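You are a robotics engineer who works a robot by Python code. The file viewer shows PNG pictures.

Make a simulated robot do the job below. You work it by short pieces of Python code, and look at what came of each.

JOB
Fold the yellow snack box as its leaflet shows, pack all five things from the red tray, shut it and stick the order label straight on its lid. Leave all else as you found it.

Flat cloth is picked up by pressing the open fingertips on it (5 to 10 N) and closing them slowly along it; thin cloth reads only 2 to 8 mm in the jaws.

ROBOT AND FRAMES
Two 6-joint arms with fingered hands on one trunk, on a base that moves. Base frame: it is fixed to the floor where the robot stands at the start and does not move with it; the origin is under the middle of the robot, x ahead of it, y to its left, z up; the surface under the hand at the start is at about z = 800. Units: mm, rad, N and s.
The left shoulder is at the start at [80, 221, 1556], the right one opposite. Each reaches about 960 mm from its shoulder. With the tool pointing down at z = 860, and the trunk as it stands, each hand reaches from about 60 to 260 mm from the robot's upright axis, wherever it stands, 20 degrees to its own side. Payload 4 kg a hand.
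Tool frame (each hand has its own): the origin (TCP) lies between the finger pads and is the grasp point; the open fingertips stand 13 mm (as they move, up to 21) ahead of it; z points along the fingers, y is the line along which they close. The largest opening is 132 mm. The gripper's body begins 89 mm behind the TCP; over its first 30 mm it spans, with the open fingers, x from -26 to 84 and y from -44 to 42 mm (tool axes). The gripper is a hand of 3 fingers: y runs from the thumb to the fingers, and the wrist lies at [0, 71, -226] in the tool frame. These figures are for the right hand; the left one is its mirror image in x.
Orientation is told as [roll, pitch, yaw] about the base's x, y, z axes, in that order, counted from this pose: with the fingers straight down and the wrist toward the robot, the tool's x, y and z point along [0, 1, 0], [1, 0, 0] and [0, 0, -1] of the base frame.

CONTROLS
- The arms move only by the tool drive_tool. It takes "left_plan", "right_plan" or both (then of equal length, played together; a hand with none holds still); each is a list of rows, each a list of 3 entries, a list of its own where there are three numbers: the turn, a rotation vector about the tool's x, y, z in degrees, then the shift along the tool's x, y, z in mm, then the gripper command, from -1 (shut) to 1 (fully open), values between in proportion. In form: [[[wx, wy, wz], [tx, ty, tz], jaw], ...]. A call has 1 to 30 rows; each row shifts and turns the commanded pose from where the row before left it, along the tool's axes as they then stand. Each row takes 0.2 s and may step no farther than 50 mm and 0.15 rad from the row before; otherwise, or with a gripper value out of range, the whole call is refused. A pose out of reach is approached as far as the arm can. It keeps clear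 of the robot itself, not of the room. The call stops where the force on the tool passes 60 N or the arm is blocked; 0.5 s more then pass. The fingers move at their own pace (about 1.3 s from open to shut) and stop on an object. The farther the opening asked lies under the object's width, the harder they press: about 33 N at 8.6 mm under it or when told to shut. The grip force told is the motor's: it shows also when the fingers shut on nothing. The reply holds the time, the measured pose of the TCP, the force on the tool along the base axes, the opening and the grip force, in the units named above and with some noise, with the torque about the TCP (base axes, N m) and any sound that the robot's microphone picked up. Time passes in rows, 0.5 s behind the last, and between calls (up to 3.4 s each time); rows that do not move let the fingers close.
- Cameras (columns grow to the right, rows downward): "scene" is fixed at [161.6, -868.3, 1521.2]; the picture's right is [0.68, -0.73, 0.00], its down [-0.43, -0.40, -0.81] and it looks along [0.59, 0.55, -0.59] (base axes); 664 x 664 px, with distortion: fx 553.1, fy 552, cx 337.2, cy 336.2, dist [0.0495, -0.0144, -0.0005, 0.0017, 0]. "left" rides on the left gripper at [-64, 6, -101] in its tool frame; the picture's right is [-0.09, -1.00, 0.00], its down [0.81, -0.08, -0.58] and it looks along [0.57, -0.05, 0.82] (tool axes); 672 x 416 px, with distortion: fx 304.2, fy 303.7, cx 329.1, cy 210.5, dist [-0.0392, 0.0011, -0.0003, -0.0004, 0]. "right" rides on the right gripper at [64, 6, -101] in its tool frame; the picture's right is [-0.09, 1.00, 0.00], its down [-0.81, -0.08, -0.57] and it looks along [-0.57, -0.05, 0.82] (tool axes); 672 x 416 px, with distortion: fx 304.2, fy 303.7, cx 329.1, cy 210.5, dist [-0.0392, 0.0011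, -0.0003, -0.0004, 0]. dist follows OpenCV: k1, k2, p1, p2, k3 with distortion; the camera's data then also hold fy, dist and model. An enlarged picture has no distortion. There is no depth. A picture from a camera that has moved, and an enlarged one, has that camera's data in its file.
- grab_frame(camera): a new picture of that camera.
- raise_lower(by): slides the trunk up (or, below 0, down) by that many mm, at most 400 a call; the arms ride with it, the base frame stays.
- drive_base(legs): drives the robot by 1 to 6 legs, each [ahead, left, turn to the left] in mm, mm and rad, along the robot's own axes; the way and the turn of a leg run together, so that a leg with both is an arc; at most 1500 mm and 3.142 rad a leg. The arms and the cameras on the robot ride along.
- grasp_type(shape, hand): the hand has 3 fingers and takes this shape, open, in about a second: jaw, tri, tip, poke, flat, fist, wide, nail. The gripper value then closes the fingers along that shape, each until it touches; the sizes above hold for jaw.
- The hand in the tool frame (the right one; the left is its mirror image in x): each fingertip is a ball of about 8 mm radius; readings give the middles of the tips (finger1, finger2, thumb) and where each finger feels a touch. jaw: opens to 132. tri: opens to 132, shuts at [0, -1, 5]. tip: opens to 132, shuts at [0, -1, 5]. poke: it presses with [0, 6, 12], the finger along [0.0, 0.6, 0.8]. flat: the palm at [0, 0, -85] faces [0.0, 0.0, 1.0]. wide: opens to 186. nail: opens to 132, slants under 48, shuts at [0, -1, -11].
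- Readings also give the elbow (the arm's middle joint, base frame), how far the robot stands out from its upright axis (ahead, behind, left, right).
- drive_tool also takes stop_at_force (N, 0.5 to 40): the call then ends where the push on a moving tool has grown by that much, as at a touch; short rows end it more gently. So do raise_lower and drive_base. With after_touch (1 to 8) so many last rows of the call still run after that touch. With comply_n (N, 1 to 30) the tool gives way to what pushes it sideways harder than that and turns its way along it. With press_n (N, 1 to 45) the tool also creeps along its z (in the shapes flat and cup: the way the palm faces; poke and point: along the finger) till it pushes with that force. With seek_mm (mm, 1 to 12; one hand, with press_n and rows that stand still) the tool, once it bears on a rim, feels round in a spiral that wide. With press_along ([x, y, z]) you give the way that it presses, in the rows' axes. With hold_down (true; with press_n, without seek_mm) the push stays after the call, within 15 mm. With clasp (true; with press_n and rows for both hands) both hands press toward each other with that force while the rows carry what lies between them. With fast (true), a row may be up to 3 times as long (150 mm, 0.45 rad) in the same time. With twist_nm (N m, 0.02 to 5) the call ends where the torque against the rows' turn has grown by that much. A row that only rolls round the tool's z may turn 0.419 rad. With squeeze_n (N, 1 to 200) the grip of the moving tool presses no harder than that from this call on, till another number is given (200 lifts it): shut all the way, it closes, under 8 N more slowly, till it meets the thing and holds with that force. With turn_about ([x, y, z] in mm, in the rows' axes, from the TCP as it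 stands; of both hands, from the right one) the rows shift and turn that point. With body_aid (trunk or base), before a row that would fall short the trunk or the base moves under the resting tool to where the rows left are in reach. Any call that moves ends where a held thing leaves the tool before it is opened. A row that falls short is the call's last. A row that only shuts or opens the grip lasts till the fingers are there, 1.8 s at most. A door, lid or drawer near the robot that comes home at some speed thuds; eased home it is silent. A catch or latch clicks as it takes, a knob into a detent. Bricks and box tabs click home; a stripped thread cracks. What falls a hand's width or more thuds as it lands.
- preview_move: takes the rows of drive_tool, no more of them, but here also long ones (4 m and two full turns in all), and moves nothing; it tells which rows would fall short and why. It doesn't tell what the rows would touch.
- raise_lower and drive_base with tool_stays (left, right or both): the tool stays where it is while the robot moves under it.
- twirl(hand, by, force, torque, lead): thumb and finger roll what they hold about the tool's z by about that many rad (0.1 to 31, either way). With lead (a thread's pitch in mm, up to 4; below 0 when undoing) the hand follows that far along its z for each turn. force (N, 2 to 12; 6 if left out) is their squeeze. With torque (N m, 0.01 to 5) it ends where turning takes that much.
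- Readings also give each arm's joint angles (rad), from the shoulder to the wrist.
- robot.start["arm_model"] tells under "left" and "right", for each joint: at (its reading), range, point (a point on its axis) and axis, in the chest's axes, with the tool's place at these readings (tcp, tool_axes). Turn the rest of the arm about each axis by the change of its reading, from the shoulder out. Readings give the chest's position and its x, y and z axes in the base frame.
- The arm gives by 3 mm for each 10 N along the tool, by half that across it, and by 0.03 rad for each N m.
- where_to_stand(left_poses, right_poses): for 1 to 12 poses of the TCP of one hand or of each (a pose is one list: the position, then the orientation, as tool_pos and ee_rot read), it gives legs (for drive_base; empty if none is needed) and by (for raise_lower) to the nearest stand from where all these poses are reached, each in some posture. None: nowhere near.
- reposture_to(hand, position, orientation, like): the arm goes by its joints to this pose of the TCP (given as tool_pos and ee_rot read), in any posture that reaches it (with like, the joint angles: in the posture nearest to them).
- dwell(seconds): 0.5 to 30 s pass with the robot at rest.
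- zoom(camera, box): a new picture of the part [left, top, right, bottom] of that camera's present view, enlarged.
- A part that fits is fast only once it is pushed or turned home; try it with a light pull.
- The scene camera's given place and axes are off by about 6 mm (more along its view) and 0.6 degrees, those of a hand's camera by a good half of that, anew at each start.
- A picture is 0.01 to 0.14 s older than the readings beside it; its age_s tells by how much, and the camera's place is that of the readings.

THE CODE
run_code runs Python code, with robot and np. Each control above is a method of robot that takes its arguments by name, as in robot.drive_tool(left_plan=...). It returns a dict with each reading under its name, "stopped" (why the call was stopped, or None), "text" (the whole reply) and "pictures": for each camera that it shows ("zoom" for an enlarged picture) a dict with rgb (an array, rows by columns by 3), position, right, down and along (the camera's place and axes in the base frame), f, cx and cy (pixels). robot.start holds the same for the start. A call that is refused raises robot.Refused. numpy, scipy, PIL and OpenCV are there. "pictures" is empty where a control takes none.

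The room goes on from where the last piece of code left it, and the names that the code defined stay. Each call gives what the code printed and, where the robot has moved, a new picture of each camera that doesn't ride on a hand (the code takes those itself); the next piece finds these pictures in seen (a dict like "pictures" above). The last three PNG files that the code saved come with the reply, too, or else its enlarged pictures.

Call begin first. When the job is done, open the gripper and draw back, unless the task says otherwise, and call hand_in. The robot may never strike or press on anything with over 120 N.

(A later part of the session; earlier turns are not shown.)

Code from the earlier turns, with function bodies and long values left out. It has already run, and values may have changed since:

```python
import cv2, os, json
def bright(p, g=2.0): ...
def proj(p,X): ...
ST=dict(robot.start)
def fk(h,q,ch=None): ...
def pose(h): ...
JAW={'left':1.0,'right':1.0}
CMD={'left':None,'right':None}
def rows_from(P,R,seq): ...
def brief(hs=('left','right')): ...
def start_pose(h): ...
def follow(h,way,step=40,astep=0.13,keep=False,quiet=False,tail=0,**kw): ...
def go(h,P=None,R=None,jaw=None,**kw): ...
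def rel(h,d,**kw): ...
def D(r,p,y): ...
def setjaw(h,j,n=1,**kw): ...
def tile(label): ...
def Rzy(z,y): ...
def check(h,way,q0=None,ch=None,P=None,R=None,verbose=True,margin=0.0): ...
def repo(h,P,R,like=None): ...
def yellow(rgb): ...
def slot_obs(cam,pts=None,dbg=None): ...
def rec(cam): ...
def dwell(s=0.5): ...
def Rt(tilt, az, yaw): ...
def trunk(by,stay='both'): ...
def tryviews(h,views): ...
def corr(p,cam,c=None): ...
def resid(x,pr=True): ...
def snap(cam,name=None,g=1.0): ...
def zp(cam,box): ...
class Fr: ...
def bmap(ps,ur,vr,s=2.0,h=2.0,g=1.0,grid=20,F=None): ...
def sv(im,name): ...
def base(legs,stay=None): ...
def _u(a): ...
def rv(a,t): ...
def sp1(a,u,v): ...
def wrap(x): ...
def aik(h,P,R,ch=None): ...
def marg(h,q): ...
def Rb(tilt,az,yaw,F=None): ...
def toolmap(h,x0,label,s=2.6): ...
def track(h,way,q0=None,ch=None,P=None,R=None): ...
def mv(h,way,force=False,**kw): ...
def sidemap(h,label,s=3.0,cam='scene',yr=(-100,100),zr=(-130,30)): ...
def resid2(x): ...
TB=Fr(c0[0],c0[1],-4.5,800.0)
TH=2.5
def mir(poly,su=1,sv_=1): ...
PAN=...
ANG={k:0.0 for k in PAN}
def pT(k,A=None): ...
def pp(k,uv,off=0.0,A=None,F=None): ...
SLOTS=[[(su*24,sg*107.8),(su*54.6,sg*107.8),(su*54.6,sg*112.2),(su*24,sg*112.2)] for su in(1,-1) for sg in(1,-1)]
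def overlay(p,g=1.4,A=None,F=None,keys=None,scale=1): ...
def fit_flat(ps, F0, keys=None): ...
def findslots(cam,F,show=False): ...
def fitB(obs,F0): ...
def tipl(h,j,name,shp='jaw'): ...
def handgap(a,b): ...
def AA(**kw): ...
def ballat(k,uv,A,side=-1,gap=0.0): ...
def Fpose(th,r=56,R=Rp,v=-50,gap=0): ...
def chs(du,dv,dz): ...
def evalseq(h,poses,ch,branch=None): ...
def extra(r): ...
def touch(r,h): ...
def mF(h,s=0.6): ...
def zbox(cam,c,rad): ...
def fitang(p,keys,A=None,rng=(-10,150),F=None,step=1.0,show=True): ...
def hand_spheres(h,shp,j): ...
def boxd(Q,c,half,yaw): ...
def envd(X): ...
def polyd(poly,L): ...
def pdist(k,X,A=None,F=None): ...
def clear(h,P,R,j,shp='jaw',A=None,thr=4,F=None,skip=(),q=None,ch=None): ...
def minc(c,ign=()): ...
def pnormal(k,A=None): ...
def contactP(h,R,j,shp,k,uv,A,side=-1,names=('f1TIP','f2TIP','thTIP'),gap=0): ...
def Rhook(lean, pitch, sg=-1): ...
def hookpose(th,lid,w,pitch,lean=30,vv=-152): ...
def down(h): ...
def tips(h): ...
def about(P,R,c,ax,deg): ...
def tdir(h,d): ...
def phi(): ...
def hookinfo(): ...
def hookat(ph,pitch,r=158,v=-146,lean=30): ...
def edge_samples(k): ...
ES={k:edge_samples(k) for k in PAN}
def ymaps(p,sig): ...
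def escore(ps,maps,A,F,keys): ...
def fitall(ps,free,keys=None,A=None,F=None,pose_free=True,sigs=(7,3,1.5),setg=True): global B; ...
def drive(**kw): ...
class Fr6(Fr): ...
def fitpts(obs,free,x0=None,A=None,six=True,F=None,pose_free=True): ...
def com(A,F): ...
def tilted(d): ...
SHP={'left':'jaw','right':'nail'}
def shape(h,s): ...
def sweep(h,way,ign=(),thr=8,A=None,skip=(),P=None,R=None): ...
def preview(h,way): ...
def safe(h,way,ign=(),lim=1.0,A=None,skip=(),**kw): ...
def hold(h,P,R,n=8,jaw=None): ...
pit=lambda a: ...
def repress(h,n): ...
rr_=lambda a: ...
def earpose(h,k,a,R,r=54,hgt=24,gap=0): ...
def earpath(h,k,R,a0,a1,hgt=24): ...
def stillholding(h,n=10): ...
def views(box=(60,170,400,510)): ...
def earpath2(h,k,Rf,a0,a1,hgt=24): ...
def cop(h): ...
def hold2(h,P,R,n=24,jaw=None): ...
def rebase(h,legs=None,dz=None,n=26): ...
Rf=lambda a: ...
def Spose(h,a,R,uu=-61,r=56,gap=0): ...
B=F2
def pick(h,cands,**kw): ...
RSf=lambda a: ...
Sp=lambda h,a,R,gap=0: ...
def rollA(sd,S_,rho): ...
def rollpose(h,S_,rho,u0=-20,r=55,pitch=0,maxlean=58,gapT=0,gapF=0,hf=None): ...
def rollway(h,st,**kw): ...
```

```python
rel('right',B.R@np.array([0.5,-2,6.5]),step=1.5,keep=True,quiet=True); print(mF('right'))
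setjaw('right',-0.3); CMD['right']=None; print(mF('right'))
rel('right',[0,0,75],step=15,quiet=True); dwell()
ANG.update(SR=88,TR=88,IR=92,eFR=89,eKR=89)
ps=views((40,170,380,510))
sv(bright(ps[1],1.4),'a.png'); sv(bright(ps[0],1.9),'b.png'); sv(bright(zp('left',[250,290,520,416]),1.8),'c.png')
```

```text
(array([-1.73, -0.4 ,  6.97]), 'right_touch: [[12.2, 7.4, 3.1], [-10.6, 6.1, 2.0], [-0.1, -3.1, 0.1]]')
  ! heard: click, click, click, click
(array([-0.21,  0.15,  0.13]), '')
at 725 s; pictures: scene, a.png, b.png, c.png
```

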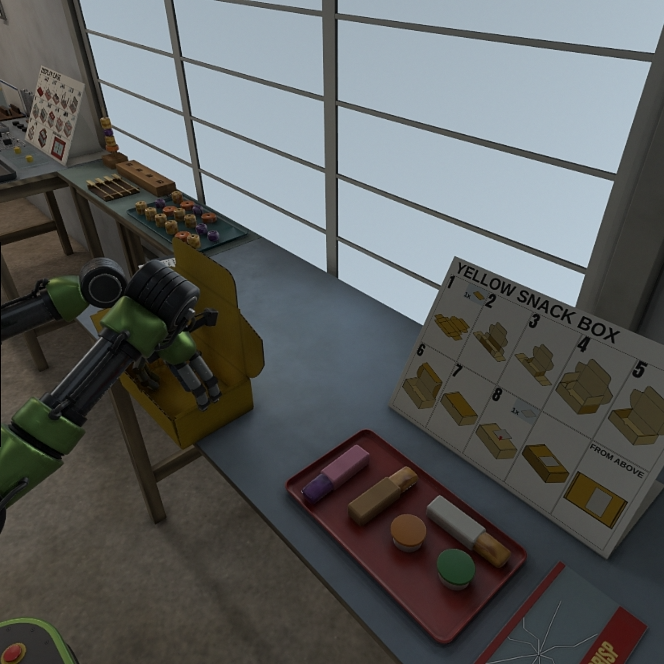

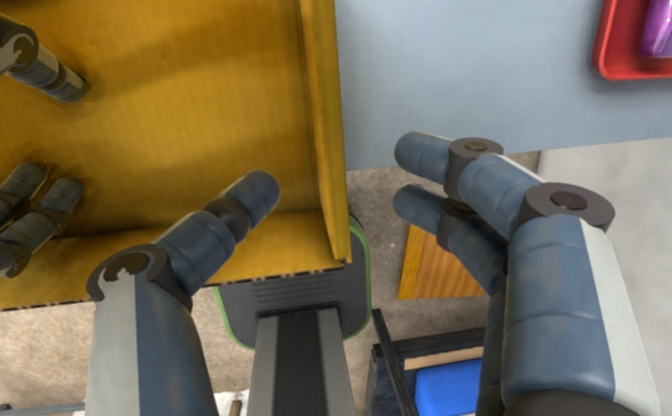

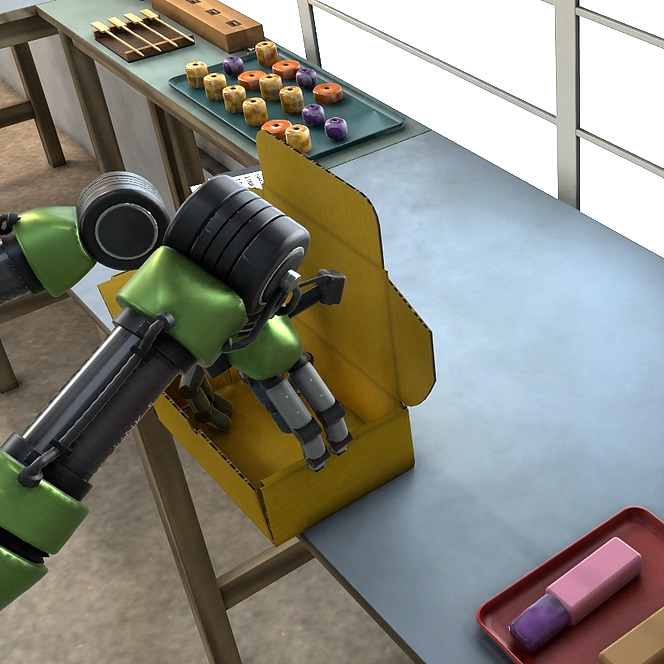

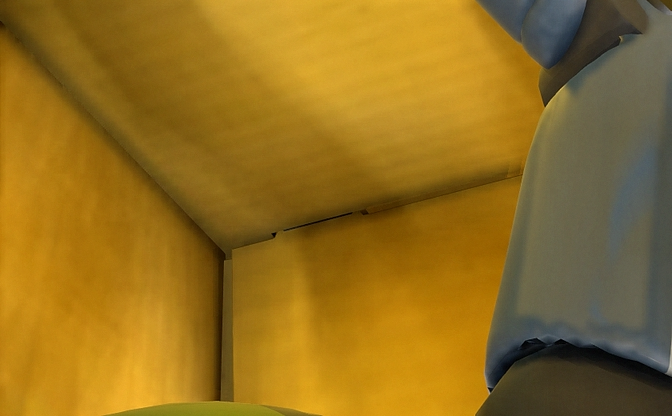

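```python
sv(bright(zp('left',[330,350,430,412]),1.8),'a.png')
setjaw('right',-0.95)
Rt_=Rb(10,0,-90); tf=tipl('right',-0.95,'ff')
Pt_=B.w([-12,-112.5,75+8+8])-Rt_@tf
safe('right',[(Pt_+[0,0,6],Rt_)],quiet=True)
r=rel('right',[0,0,-22],step=1.5,stop_at_force=3,quiet=True); print(tips('right'),touch(r,'right'))
r=setjaw('right',-0.95,n=8,press_n=14,press_along=down('right')); print(tips('right'),ST['right_force'],touch(r,'right'))
sv(bright(zp('left',[330,350,430,412]),1.8),'b.png')
rel('right',[0,0,25],step=3,quiet=True); dwell()
sv(bright(zp('left',[330,350,430,412]),1.8),'c.png')
```

```text
STOP stopped in row 10 (right hand): the force on the tool changed by as much as was asked; the commanded pose now lies on the row's line, as far along as the tool got
[[   0.22 -116.05   86.34]
 [ -24.12 -114.75   83.28]
 [ -11.16  -93.95   86.43]] right_touch: [-, [-16.0, 9.1, 13.9], -]
[[   0.33 -117.36   85.6 ]
 [ -23.23 -114.79   83.26]
 [ -11.07  -95.27   85.58]] [-1.7, -3.1, 14.5] right_touch: [-, [-15.9, 8.8, 14.6], -]
at 735 s; pictures: scene, a.png, b.png, c.png
```

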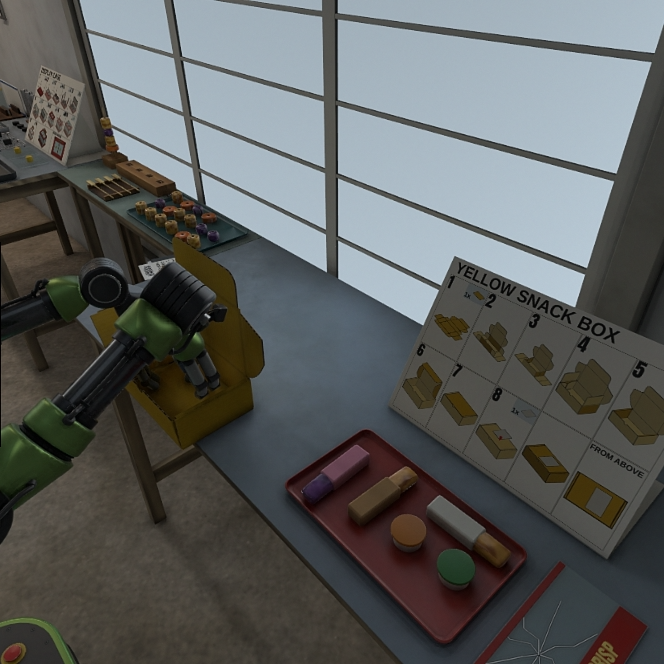

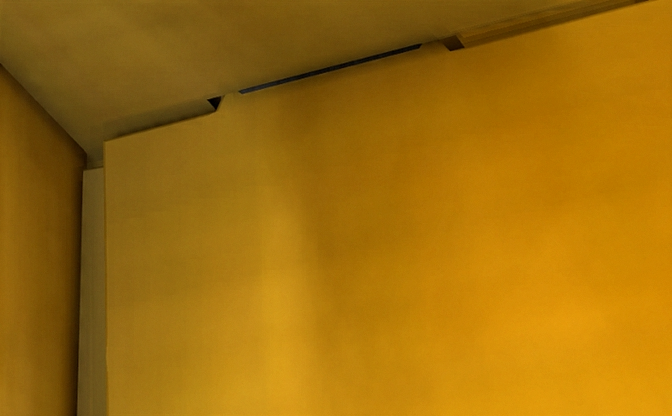

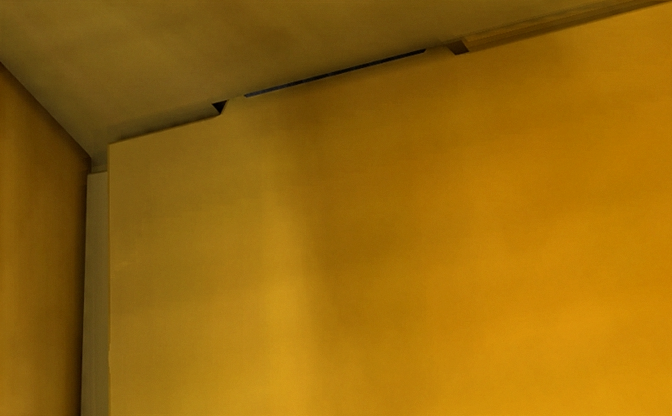

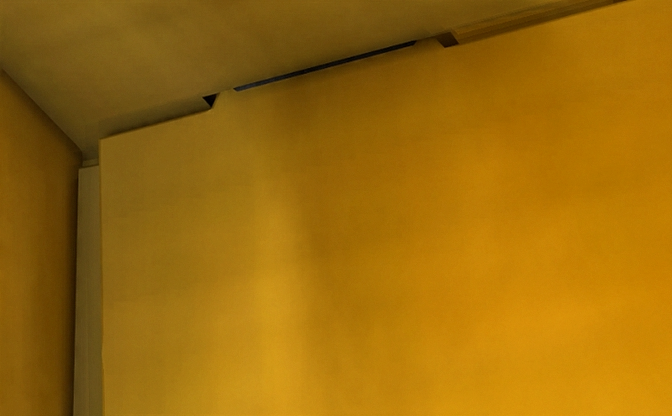

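```python
rel('left',[0,0,15],quiet=True)
safe('right',[(B.w([-40,-190,150]),Rb(20,0,-110),-0.3)],quiet=True)
pick('left',[[(B.w([-5,48,125]),None),(B.w([-25,150,175]),Rb(20,-40,120)),(B.w([-25,270,150]),Rb(40,-75,100))]],quiet=True)
base([[0,45,0]],stay='both')
ps=views((40,170,380,510)); fitall(ps,['K','SL'],sigs=(4,2,1.5))
Pr=B.w([-2,-46,18]); Rr=Rb(0,0,-148)
safe('right',[(B.w([-20,-60,135]),Rb(5,0,-135)),(Pr+[0,0,100],Rr),(Pr+[0,0,14],Rr)],quiet=True); hold2('right',Pr,Rr,n=28)
Pp,Rp_,jp=rollpose('left',50,0,pitch=10,gapT=14)
print(B.R.T@Rp_[:,2]); w0=[(Pp+B.R@np.array([0,25,30]),Rp_,jp),(Pp,None)]
print(sweep('left',w0,thr=15),preview('left',w0))
stagesL=[(50,0),(70,10),(85,20),(89,40),(90,60)]
print(preview('left',w0+rollway('left',stagesL+[(90,178)],pitch=10)))
sv(overlay(ps[0],1.8,scale=1.2),'a.png')
```

```text
base [-54.5, -32.9, -0.078] chest [-50.3, -33.9, 1368.3] None
fit Fr(541.5,-113.3,-4.04) [-100.41    8.98] {'K': 88.7, 'SL': 50.0} score 320
  STOP stopped in row 7 (right hand): the force on the tool changed by as much as was asked; the commanded pose now lies on the row's line, as far along as the tool got
hold right [-1.3, -1.4, 14.4] [[-20.0, -72.0, 13.0], [-35.0, -51.0, 12.0], [27.0, -29.0, 13.0]] right_touch: [[10.0, 31.0, 15.2], [-12.0, 32.4, 15.1], [-1.1, -33.6, 13.6]]
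   cop 0.41
hold right [-4.4, -2.2, 27.6] right_touch: [[9.7, 31.3, 13.7], [-13.1, 31.6, 14.5], [-1.8, -33.7, 14.5]]
   cop 0.33
[ 0.17 -0.84 -0.52]
({'IL:thd': 12.4, 'IL:thTIP': 13.9, 'table:f2d': 7.2, 'table:f2TIP': 7.2, 'table:f1m': 11.2, 'table:f1d': 9.5, 'table:f1TIP': 9.4, 'table:f2m': 9.0, 'IL:thm': 12.6}, (np.float64(206.0), 'thTIP', 'clamp')) ok
ok
at 753 s; pictures: scene, a.png
```

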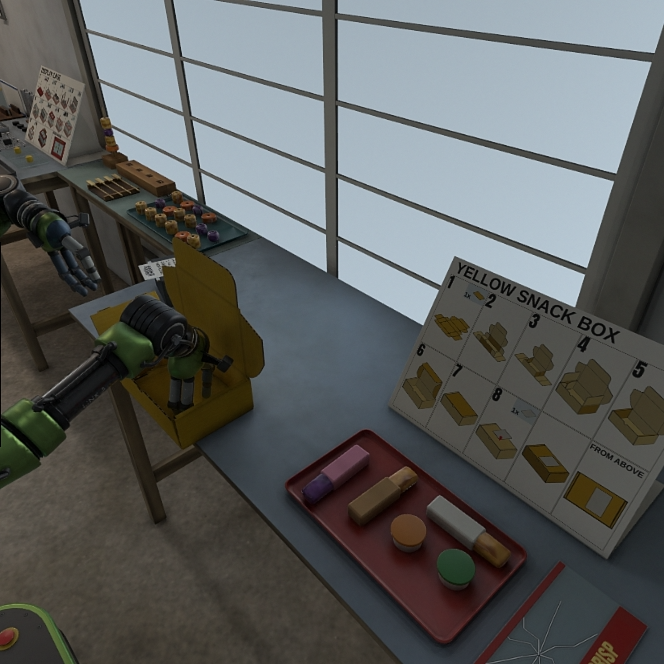

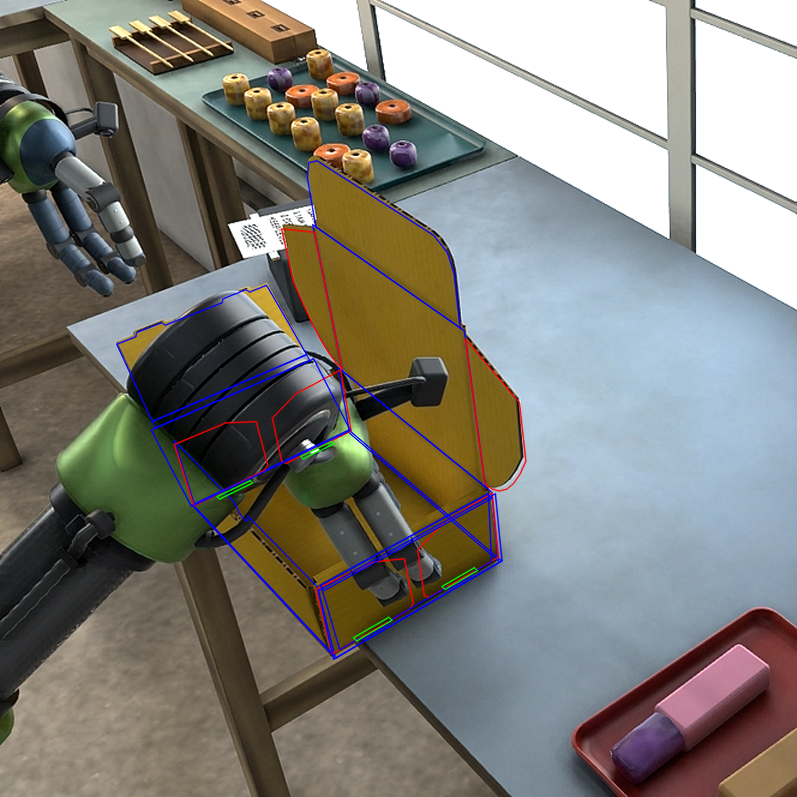

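```python
def visible(p,X,A,F,own):
    o=p['position']; vis=np.ones(len(X),bool)
    for k in PAN:
        R,t=pT(k,A); a=(F.b(o)-t)@R; b=(F.b(X)-t)@R; den=b[:,2]-a[2]; s_=(TH/2-a[2])/np.where(np.abs(den)<1e-9,1e-9,den)
        L=np.linalg.norm(X-o,axis=1); m=(s_>0)&((1-s_)*L>3.5)&(own!=k)
        if m.any():
            H=a[None,:2]+s_[m,None]*(b[m,:2]-a[None,:2]); idx=np.nonzero(m)[0]; vis[idx[polyd(np.array(PAN[k][3],float),H)==0]]=False
    for h in('left','right'):
        S_,N_=hand_spheres(h,SHP[h],JAW[h]); P,R=pose(h); C=P+S_[:,:3]@R.T; rad=S_[:,3]
        pts=fk(h,ST[h+'_joint angles'])[2]; C=np.vstack([C,np.linspace(pts[3],pts[5],12),np.linspace(pts[1],pts[3],10)]); rad=np.r_[rad,np.full(22,50.)]
        keep=np.linalg.norm(C-o,axis=1)>rad+8; C=C[keep]; rad=rad[keep]
        d=X-o; L=np.linalg.norm(d,axis=1); d=d/L[:,None]; t=(C-o)@d.T; dd=np.sum((C-o)**2,1)[:,None]-t**2
        vis&=~((dd<rad[:,None]**2)&(t>0)&(t<L[None])).any(0)
    return vis
def escore2(ps,maps,vis,A,F,keys):
    tot=0
    X=np.vstack([pp(k,ES[k][:,:2],0,A,F) for k in keys]); X2=np.vstack([pp(k,ES[k][:,:2]+ES[k][:,2:],0,A,F) for k in keys])
    for p,(gx,gy),v in zip(ps,maps,vis):
        uv=proj(p,X); t=proj(p,X2)-uv; t/=np.linalg.norm(t,axis=1,keepdims=True)+1e-9
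        ok=v&((X-p['position'])@p['along']>20); H,W=gx.shape[:2]; ok&=(uv[:,0]>1)&(uv[:,0]<W-2)&(uv[:,1]>1)&(uv[:,1]<H-2)
        if not ok.any(): continue
        m=uv[ok].astype(np.float32).reshape(-1,1,2)
        a=cv2.remap(gx,m,None,cv2.INTER_LINEAR)[:,0]; b=cv2.remap(gy,m,None,cv2.INTER_LINEAR)[:,0]
        d=np.abs(-t[ok,1:2]*a+t[ok,0:1]*b); tot+=np.minimum(d[:,0]+np.minimum(d[:,1],0.3),1).sum()
    return tot
def fitall(ps,free,keys=None,A=None,F=None,pose_free=True,sigs=(7,3,1.5),setg=True):
    global B
    A=dict(A or ANG); F=F or B; keys=keys or list(PAN); own=np.concatenate([[k]*len(ES[k]) for k in keys])
    x=np.array([F.o[0],F.o[1],F.yaw]+[A[k] for k in free],float)
    def un(x):
        A2=dict(A); A2.update({k:float(v) for k,v in zip(free,x[3:])}); return A2,Fr(x[0],x[1],x[2],800)
    for sg in sigs:
        A2,F2=un(x); X=np.vstack([pp(k,ES[k][:,:2],0,A2,F2) for k in keys]); vis=[visible(p,X,A2,F2,own) for p in ps]
        maps=[ymaps(p,sg) for p in ps]; f=lambda x:escore2(ps,maps,vis,*un(x),keys); best=f(x)
        for it in range(3):
            for i in range(0 if pose_free else 3,len(x)):
                st=(0.25 if i<2 else 0.08 if i==2 else 0.3)*sg
                for d in (-4,-2,-1,1,2,4) if it==0 else (-1,-0.5,0.5,1):
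                    y=x.copy(); y[i]+=d*st; v=f(y)
                    if v>best: best,x=v,y
    A2,F2=un(x); print('fit',F2,TB.b(F2.o)[:2],{k:round(A2[k],1) for k in free},'score %.0f'%best)
    if setg: B=F2; ANG.update(A2)
    return A2,F2
def overlay(p,g=1.4,A=None,F=None,keys=None,scale=1):
    A=A or ANG; F=F or B; im=bright(p,g).copy()
    if scale!=1: im=cv2.resize(im,None,fx=scale,fy=scale,interpolation=cv2.INTER_CUBIC)
    for k,poly in [(k,PAN[k][3]) for k in (keys or PAN)]+[('base',s_) for s_ in SLOTS]:
        poly=np.array(poly,float); uv=np.vstack([np.linspace(poly[i],poly[(i+1)%len(poly)],max(2,int(np.linalg.norm(poly[i]-poly[(i+1)%len(poly)])/3))) for i in range(len(poly))])
        X=pp(k,uv,0 if k!='base' else TH/2,A,F); v=visible(p,X,A,F,np.array([k]*len(X)))&((X-p['position'])@p['along']>15); q=(proj(p,X)+0.5)*scale-0.5
        col=(255,0,0) if k[0] in 'ew' else (0,0,255) if len(uv)>40 else (0,255,0)
        for i in np.nonzero(v[:-1]&v[1:])[0]:
            if np.abs(q[i:i+2]).max()<5000: cv2.line(im,tuple(np.round(q[i]*8).astype(int)),tuple(np.round(q[i+1]*8).astype(int)),col,1,cv2.LINE_AA,3)
    return im
B=Fr(539.5,-108.4,-4.4,800); ANG.update(F=88.5,K=88)
ps=views((40,170,380,510)); fitall(ps,['K','SL','F'],sigs=(3,1.5))
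Pp,Rp_,jp=rollpose('left',50,0,pitch=10,gapT=12)
safe('left',[(Pp+B.R@np.array([0,25,30]),Rp_,jp),(Pp,None)],quiet=True); dwell()
sv(overlay(ps[0],1.8,scale=1.2),'a.png'); sv(overlay(ps[1],1.3),'b.png'); sv(overlay(snap('left'),1.3),'c.png')
```

```text
fit Fr(541.4,-108.0,-4.28) [-100.97   14.18] {'K': 88.0, 'SL': 50.2, 'F': 88.3} score 252
at 756 s; pictures: scene, a.png, b.png, c.png
```

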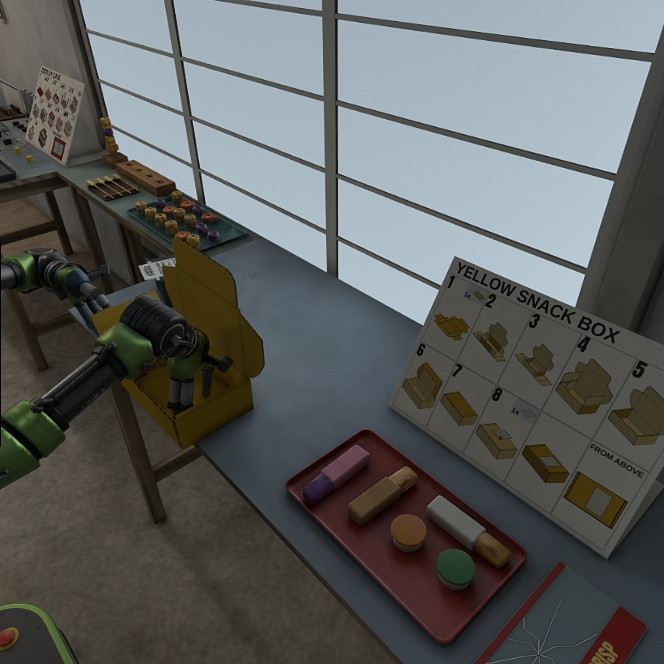

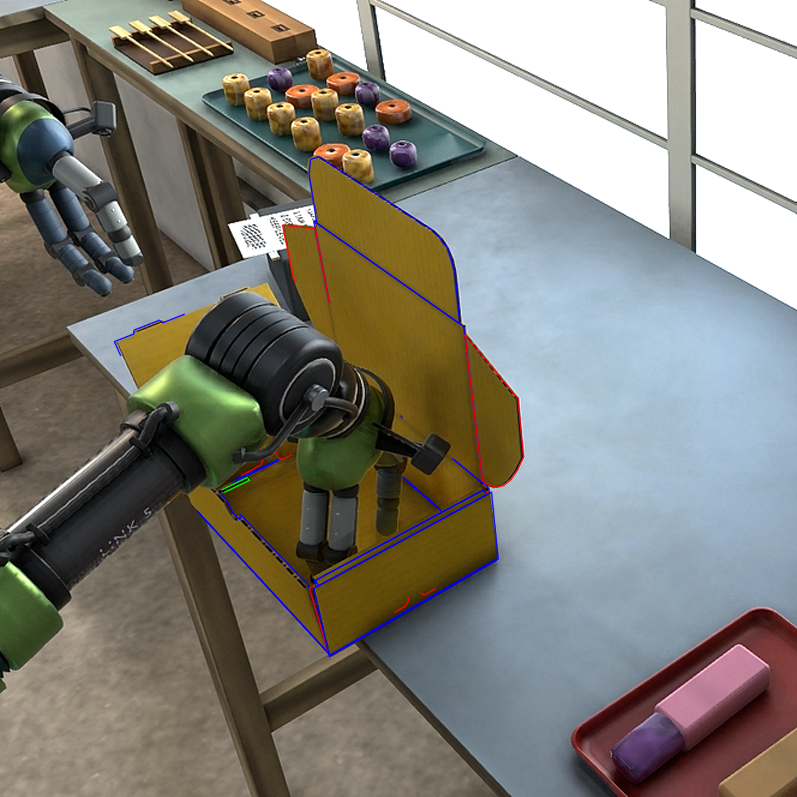

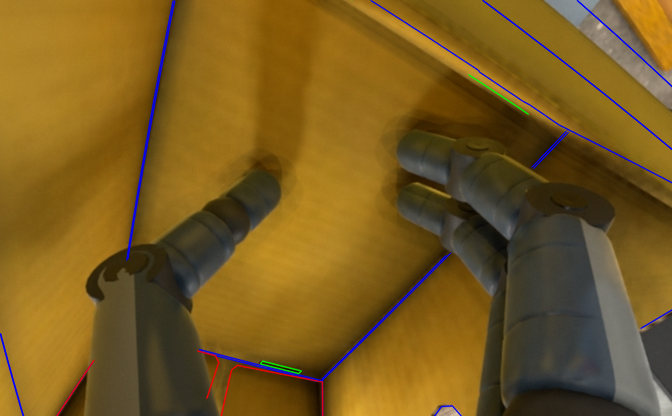

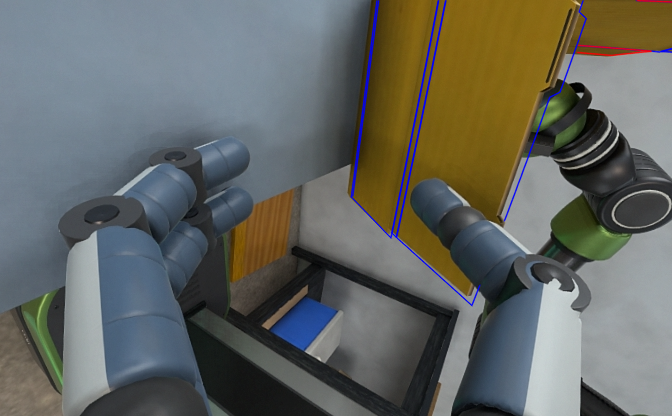

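```python
stillholding('right')
w=rollway('left',stagesL,pitch=10); assert preview('left',w)=='ok'
mv('left',w,step=8,keep=True,quiet=True); print(mF('left'),ST['right_force'],ST['left_width'])
p1=snap('left'); sv(overlay(p1,1.4,A=rollA('L',90,60)),'a.png')
sv(overlay(zbox('scene',B.w([0,100,80]),120),2.0,A=rollA('L',90,60)),'b.png')
```

```text
(array([-0.85,  2.93,  1.83]), 'left_touch: [-, [13.2, 38.9, 11.0], [4.8, -46.2, 13.6]]') [-3.4, -1.3, 28.8] 67.7
at 764 s; pictures: scene, a.png, b.png
```

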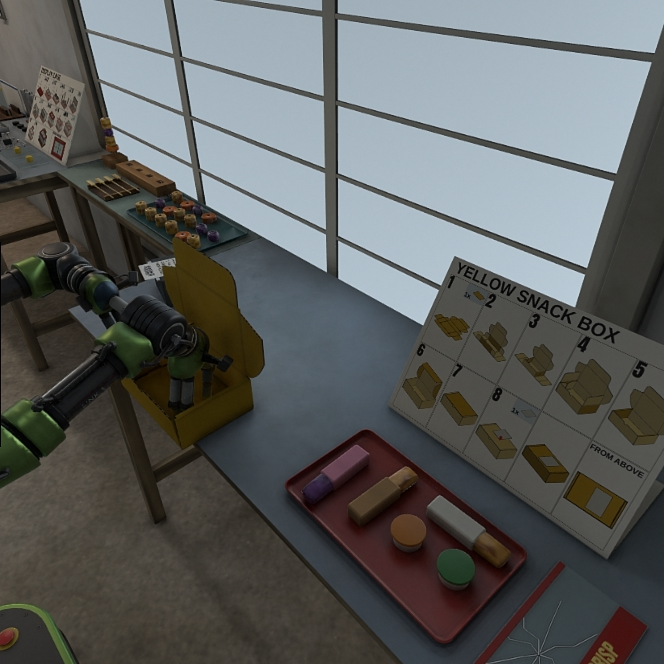

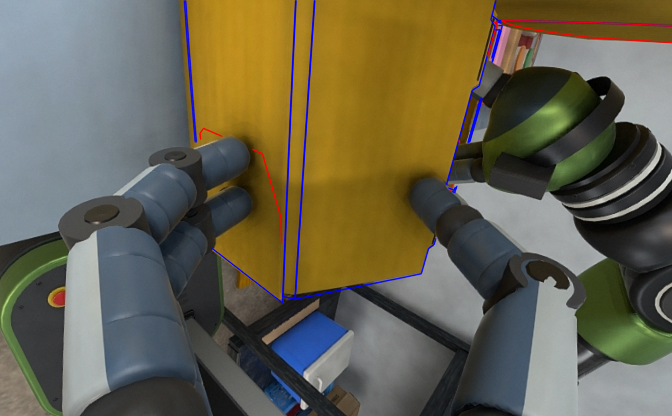

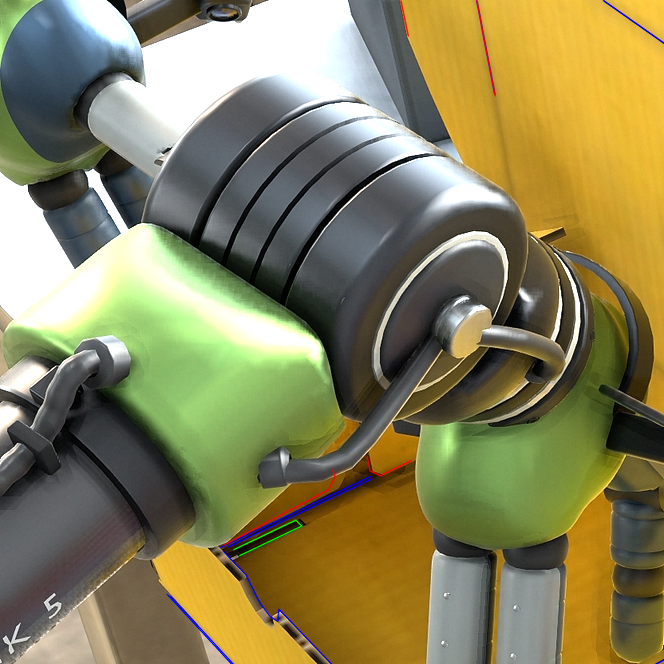

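```python
for st in([(90,60),(90,95)],[(90,95),(90,130)],[(90,130),(90,158)]):
    w=rollway('left',st,pitch=10); mv('left',w,step=8,keep=True,quiet=True); f,t=mF('left'); print(st[1],f,t,ST['right_force'],ST['left_width'],ST['left_finger_force'])
    if np.linalg.norm(f)>8: break
    if st[1][1]==130: sv(overlay(snap('left'),1.4,A=rollA('L',90,130)),'a.png')
sv(bright(snap('left'),1.4),'b.png'); sv(bright(zp('right',[150,290,420,416]),1.8),'c.png')
```

```text
(90, 95) [-0.23  1.43  1.92] left_touch: [-, [11.7, 31.8, 8.0], [2.6, -37.4, 12.5]] [-2.8, 0.3, 28.4] 61.7 0.1
(90, 130) [-0.22  1.57  2.7 ] left_touch: [[-11.1, 24.4, 6.6], [12.6, 26.7, 6.9], [1.5, -26.3, 8.4]] [-2.5, -0.7, 27.5] 47.7 0.4
(90, 158) [-0.2   1.85  4.46] left_touch: [[-12.0, 13.9, 4.9], [12.0, 13.5, 4.4], [0.0, -13.0, 6.0]] [-1.0, 1.2, 27.0] 26.0 1.5
at 773 s; pictures: scene, a.png, b.png, c.png
```

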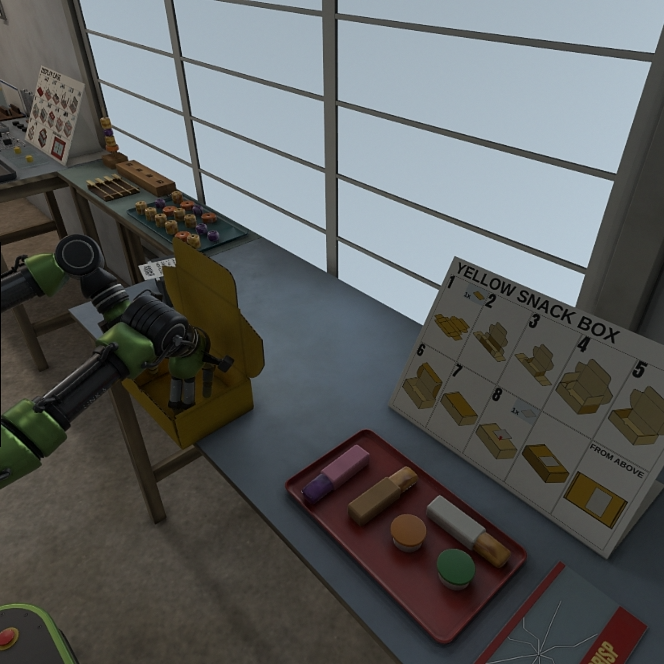

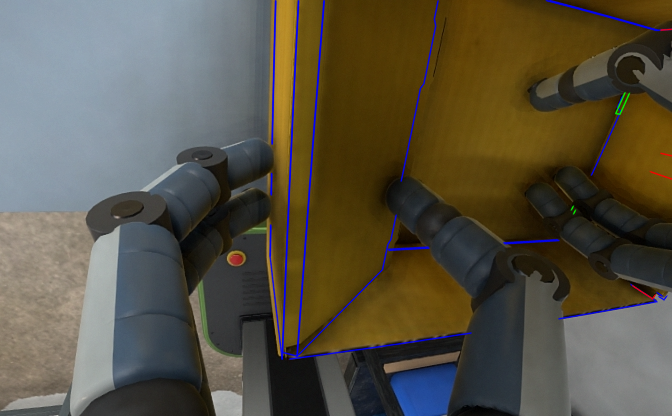

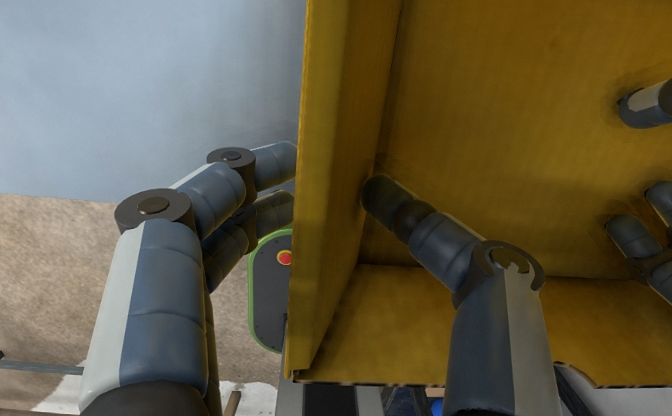

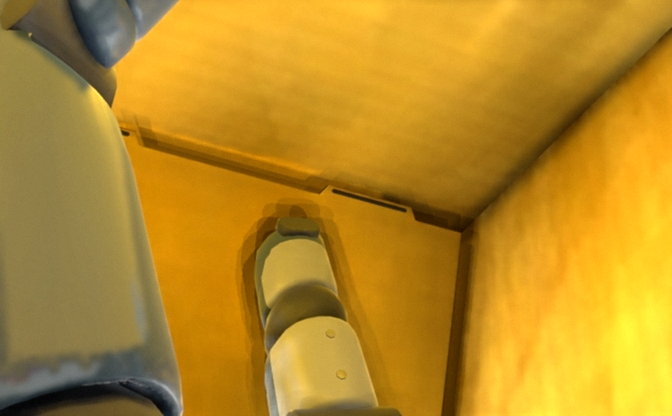

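```python
HEARD=[]
_extra=extra
def extra(r):
    for l in r['text'].split('\n'):
        if l.startswith('heard'): HEARD.append((ST['time_s'],l))
    _extra(r)
w=rollway('left',[(90,158),(90,178)],pitch=10); mv('left',w,step=8,keep=True,quiet=True); f,t=mF('left'); print(f,ST['left_width'],ST['left_finger_force'])
for i in range(5):
    if f[1]>2: break
    rel('left',B.R@np.array([0,-1.2,0]),step=0.6,keep=True,quiet=True); f,t=mF('left'); print('in',f,ST['left_width'])
sv(bright(zp('right',[230,350,330,412]),1.8),'a.png')
for i in range(6):
    if HEARD or f[2]>22: break
    rel('left',B.R@np.array([0,0,-1.5]),step=0.75,keep=True,quiet=True); f,t=mF('left'); print('down',f,ST['left_width'])
sv(bright(zp('right',[230,350,330,412]),1.8),'b.png')
```

```text
! heard: click, click
[-0.37  0.6   5.35] 17.0 29.3
in [-0.32  3.51  6.61] 16.6
at 777 s; pictures: scene, a.png, b.png
```

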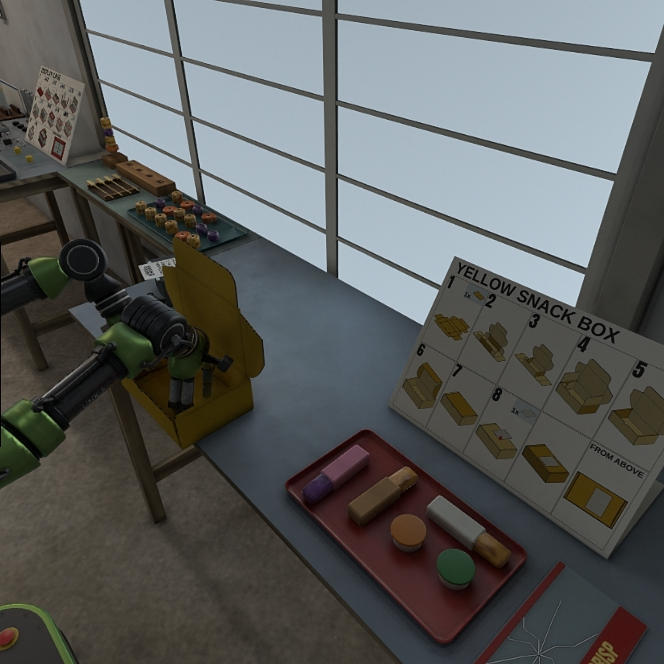

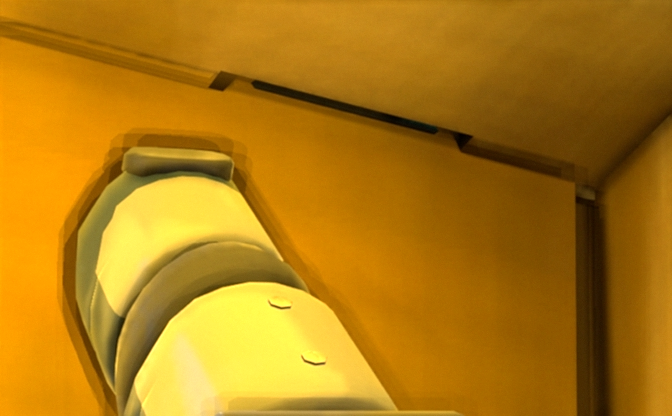

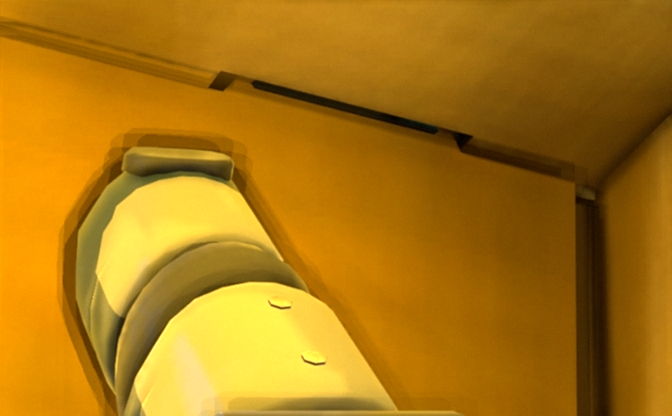

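```python
setjaw('left',-0.3); CMD['left']=None
rel('left',[0,0,78],step=15,quiet=True); dwell()
ANG.update(SL=88,TL=88,IL=92,eFL=89,eKL=89)
sv(bright(zp('right',[230,350,330,412]),1.8),'a.png'); sv(bright(snap('left'),1.4),'c.png')
setjaw('left',-0.95)
Rt_=Rb(8,0,90); tf=tipl('left',-0.95,'ff')
Pt_=B.w([-5,111,75+8+8])-Rt_@tf
safe('left',[(Pt_+[0,0,6],Rt_)],quiet=True)
r=rel('left',[0,0,-20],step=1.5,stop_at_force=3,quiet=True); print(tips('left'),touch(r,'left'))
r=setjaw('left',-0.95,n=8,press_n=12,press_along=down('left')); print(tips('left'),ST['left_force'],touch(r,'left'))
rel('left',[0,0,25],step=3,quiet=True); dwell()
sv(bright(zp('right',[230,350,330,412]),1.8),'b.png')
```

```text
! heard: click, click
  STOP stopped in row 11 (left hand): the force on the tool changed by as much as was asked; the commanded pose now lies on the row's line, as far along as the tool got
[[  7.12 110.22  86.17]
 [-16.74 109.31  82.72]
 [ -6.32  89.87  84.3 ]] left_touch: [-, [16.1, 9.9, 12.1], -]
[[  7.7  109.17  84.49]
 [-16.15 108.22  80.97]
 [ -5.71  88.8   82.62]] [-1.0, -3.8, 13.3] left_touch: [-, [14.6, 10.9, 11.7], -]
at 793 s; pictures: scene, a.png, c.png, b.png
```

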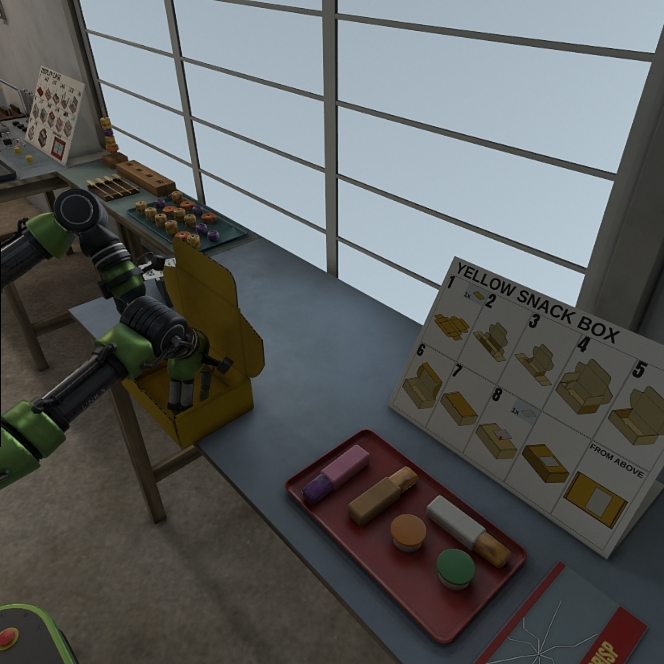

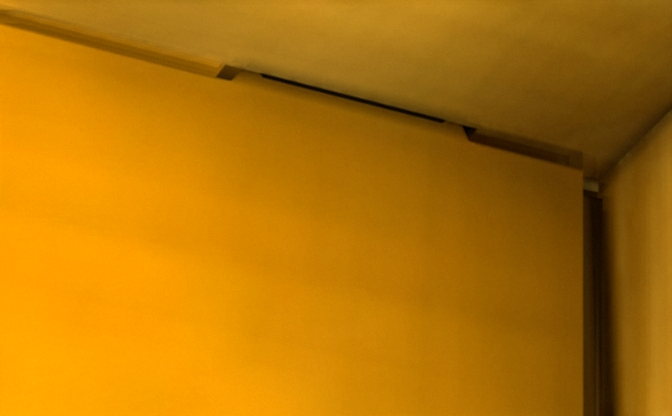

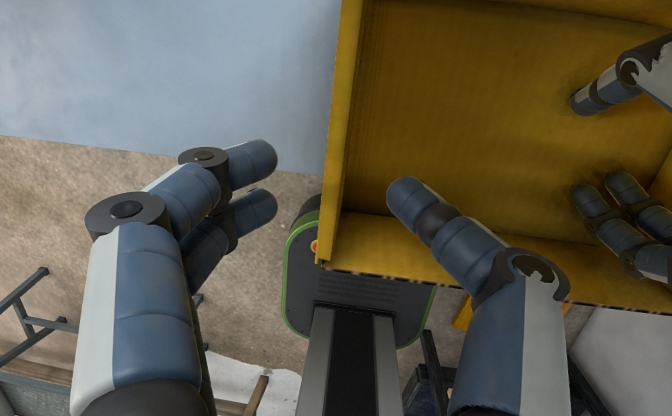

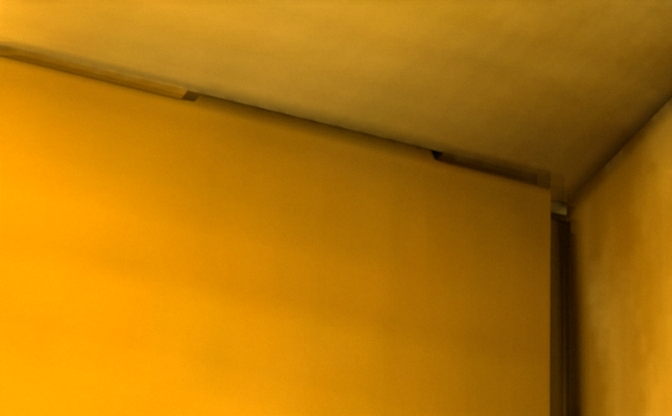

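```python
rel('right',[0,0,15],quiet=True)
safe('left',[(B.w([-30,150,150]),Rb(12,0,120),0.5)],quiet=True)
Rt_=Rb(8,0,-90); tf=tipl('right',-0.95,'ff'); Pt_=B.w([-5,-110,75+8+8])-Rt_@tf
safe('right',[(B.w([-5,-46,115]),None),(B.w([-15,-70,115]),Rt_,-0.95),(Pt_+[0,0,14],Rt_),(Pt_+[0,0,6],Rt_)],quiet=True)
safe('left',[(B.w([-20,70,110]),Rb(8,0,150),0.3)],quiet=True); dwell()
sv(bright(zbox('left',B.w([0,-109,8]),70),1.8),'a.png')
r=rel('right',[0,0,-20],step=1.5,stop_at_force=3,quiet=True); print(tips('right'),touch(r,'right'))
r=setjaw('right',-0.95,n=8,press_n=12,press_along=down('right')); print(tips('right'),ST['right_force'],touch(r,'right'))
rel('right',[0,0,25],step=3,quiet=True); dwell()
sv(bright(zbox('left',B.w([0,-109,8]),70),1.8),'b.png')
```

```text
STOP stopped in row 1 (right hand): the held thing left the tool; the commanded pose is now the measured one
  STOP stopped in row 11 (right hand): the force on the tool changed by as much as was asked; the commanded pose now lies on the row's line, as far along as the tool got
[[   9.99 -112.73   87.37]
 [ -14.89 -113.52   84.82]
 [  -3.27  -92.62   86.95]] right_touch: [-, [-16.3, 8.5, 13.5], -]
[[   8.76 -112.21   86.09]
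 [ -15.84 -112.23   82.95]
 [  -4.52  -92.12   85.64]] [-2.0, -1.0, 10.9] right_touch: [-, [-15.7, 6.2, 14.2], -]
at 810 s; pictures: scene, a.png, b.png
```

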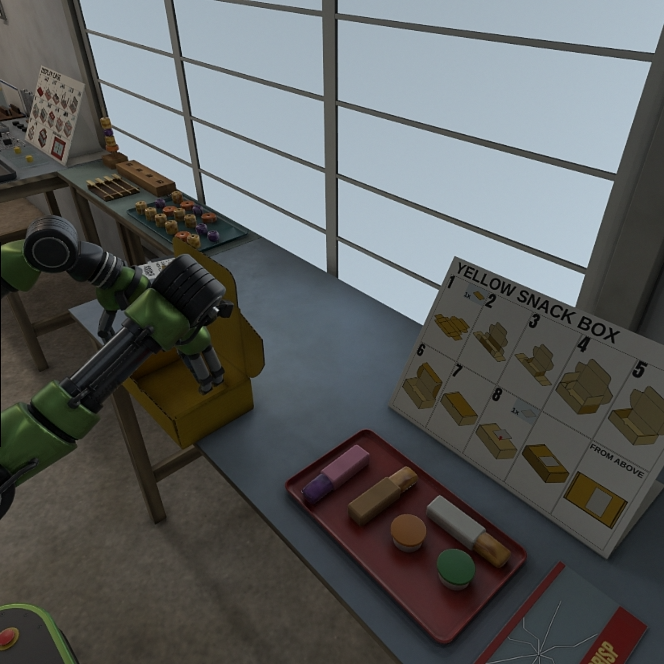

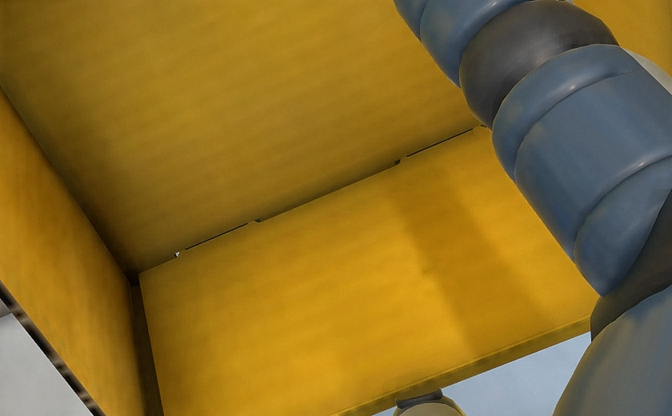

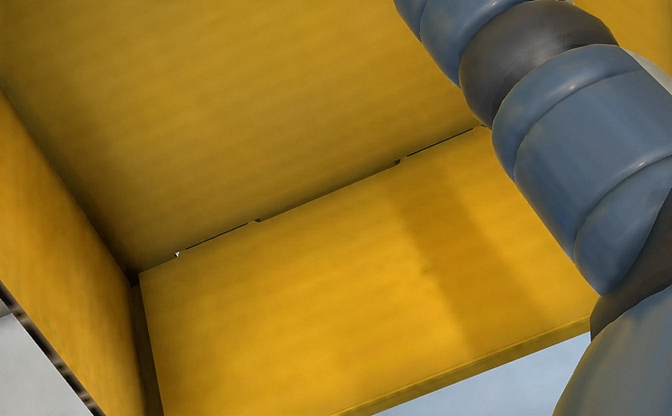

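```python
import inspect
brief()
ps={c:snap(c) for c in ['scene','left','right']}
for c in ps: sv(ps[c]['rgb'],c+'.png')
```

```text
L [526.9 -37.3 910.4] [ -4.2   6.9 145.4] F [-0.3 -0.1 -0.6] w 85.7 g 0.1 q [-0.34  0.18  0.    1.86  0.09 -1.22  2.94]
  R [ 529.2 -209.7  909.3] [  7.8   0.  -94.4] F [-0.3 -0.2  1.3] w 3.8 g 0.2 q [-0.04  0.33  0.    1.68  0.71 -1.78  1.79]
at 810 s; pictures: scene.png, left.png, right.png
```

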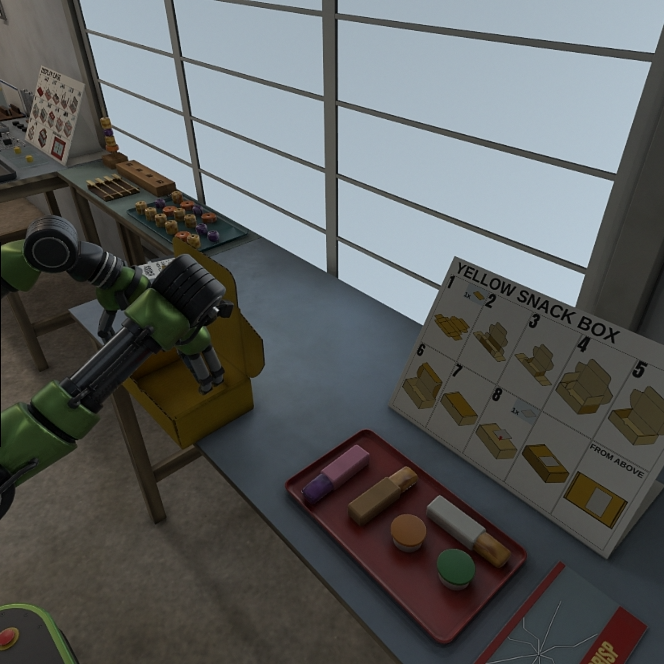

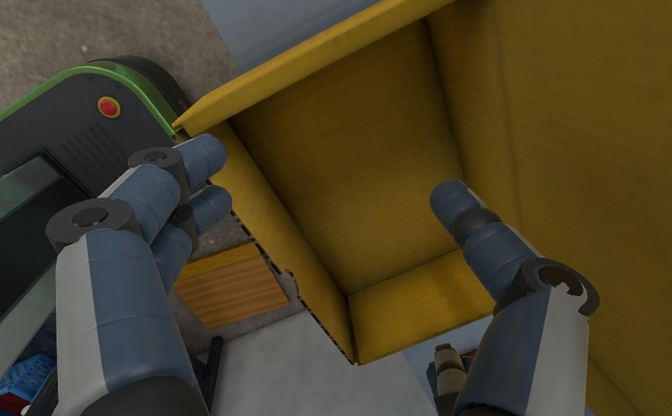

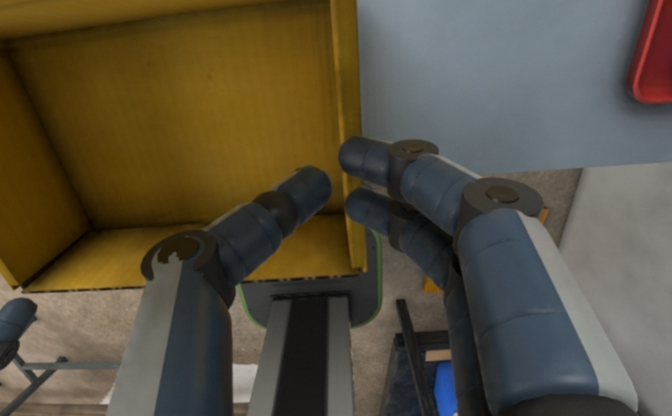

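```python
for k_ in PAN: print(k_,PAN[k_][:3],np.round(np.array(PAN[k_][3]),1).tolist())
z1=zp('scene',[390,340,500,450]); sv(z1['rgb'],'l67.png')
z2=zp('scene',[460,380,640,560]); sv(z2['rgb'],'l8.png')
```

```text
base (None, None, None) [[-75.0, -116.5], [75.0, -116.5], [75.0, 116.5], [-75.0, 116.5]]
F ('base', (-75, 0), (0, 1, 0)) [[-75.0, -113.5], [-146.5, -113.5], [-146.5, -11.0], [-138.0, -6.0], [-136.0, 0.0], [-138.0, 6.0], [-146.5, 11.0], [-146.5, 113.5], [-75.0, 113.5]]
K ('base', (75, 0), (0, -1, 0)) [[75.0, -113.5], [146.5, -113.5], [146.5, 113.5], [75.0, 113.5]]
lid ('K', (146.5, 0), (0, -1, 0)) [[146.5, -105.5], [291.0, -105.5], [291.0, 105.5], [146.5, 105.5]]
tuck ('lid', (291, 0), (0, -1, 0)) [[291.0, -100.5], [334.0, -100.5], [349.0, -94.0], [356.0, -79.0], [356.0, 79.0], [349.0, 94.0], [334.0, 100.5], [291.0, 100.5]]
eFL ('F', (0, 113.5), (1, 0, 0)) [[-77.5, 113.5], [-77.5, 180.0], [-81.5, 183.5], [-128.5, 183.5], [-141.0, 158.5], [-144.0, 113.5]]
eKL ('K', (0, 113.5), (1, 0, 0)) [[77.5, 113.5], [77.5, 180.0], [81.5, 183.5], [128.5, 183.5], [141.0, 158.5], [144.0, 113.5]]
SL ('base', (0, 116.5), (1, 0, 0)) [[-76.0, 116.5], [-76.0, 188.5], [76.0, 188.5], [76.0, 116.5]]
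TL ('SL', (0, 188.5), (1, 0, 0)) [[-72.0, 188.5], [-72.0, 194.5], [72.0, 194.5], [72.0, 188.5]]
IL ('TL', (0, 194.5), (1, 0, 0)) [[-72.0, 194.5], [-68.5, 265.0], [-52.0, 265.0], [-50.0, 268.0], [-28.0, 268.0], [-26.0, 265.0], [26.0, 265.0], [28.0, 268.0], [50.0, 268.0], [52.0, 265.0], [68.5, 265.0], [72.0, 194.5]]
wL ('lid', (0, 105.5), (1, 0, 0)) [[149.0, 105.5], [150.5, 115.0], [155.5, 126.0], [164.0, 136.5], [176.0, 147.0], [191.5, 157.5], [210.0, 167.5], [262.0, 167.5], [284.0, 105.5]]
eFR ('F', (0, -113.5), (-1, 0, 0)) [[-77.5, -113.5], [-77.5, -180.0], [-81.5, -183.5], [-128.5, -183.5], [-141.0, -158.5], [-144.0, -113.5]]
eKR ('K', (0, -113.5), (-1, 0, 0)) [[77.5, -113.5], [77.5, -180.0], [81.5, -183.5], [128.5, -183.5], [141.0, -158.5], [144.0, -113.5]]
SR ('base', (0, -116.5), (-1, 0, 0)) [[-76.0, -116.5], [-76.0, -188.5], [76.0, -188.5], [76.0, -116.5]]
TR ('SR', (0, -188.5), (-1, 0, 0)) [[-72.0, -188.5], [-72.0, -194.5], [72.0, -194.5], [72.0, -188.5]]
IR ('TR', (0, -194.5), (-1, 0, 0)) [[-72.0, -194.5], [-68.5, -265.0], [-52.0, -265.0], [-50.0, -268.0], [-28.0, -268.0], [-26.0, -265.0], [26.0, -265.0], [28.0, -268.0], [50.0, -268.0], [52.0, -265.0], [68.5, -265.0], [72.0, -194.5]]
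wR ('lid', (0, -105.5), (-1, 0, 0)) [[149.0, -105.5], [150.5, -115.0], [155.5, -126.0], [164.0, -136.5], [176.0, -147.0], [191.5, -157.5], [210.0, -167.5], [262.0, -167.5], [284.0, -105.5]]
at 810 s; pictures: l67.png, l8.png
```

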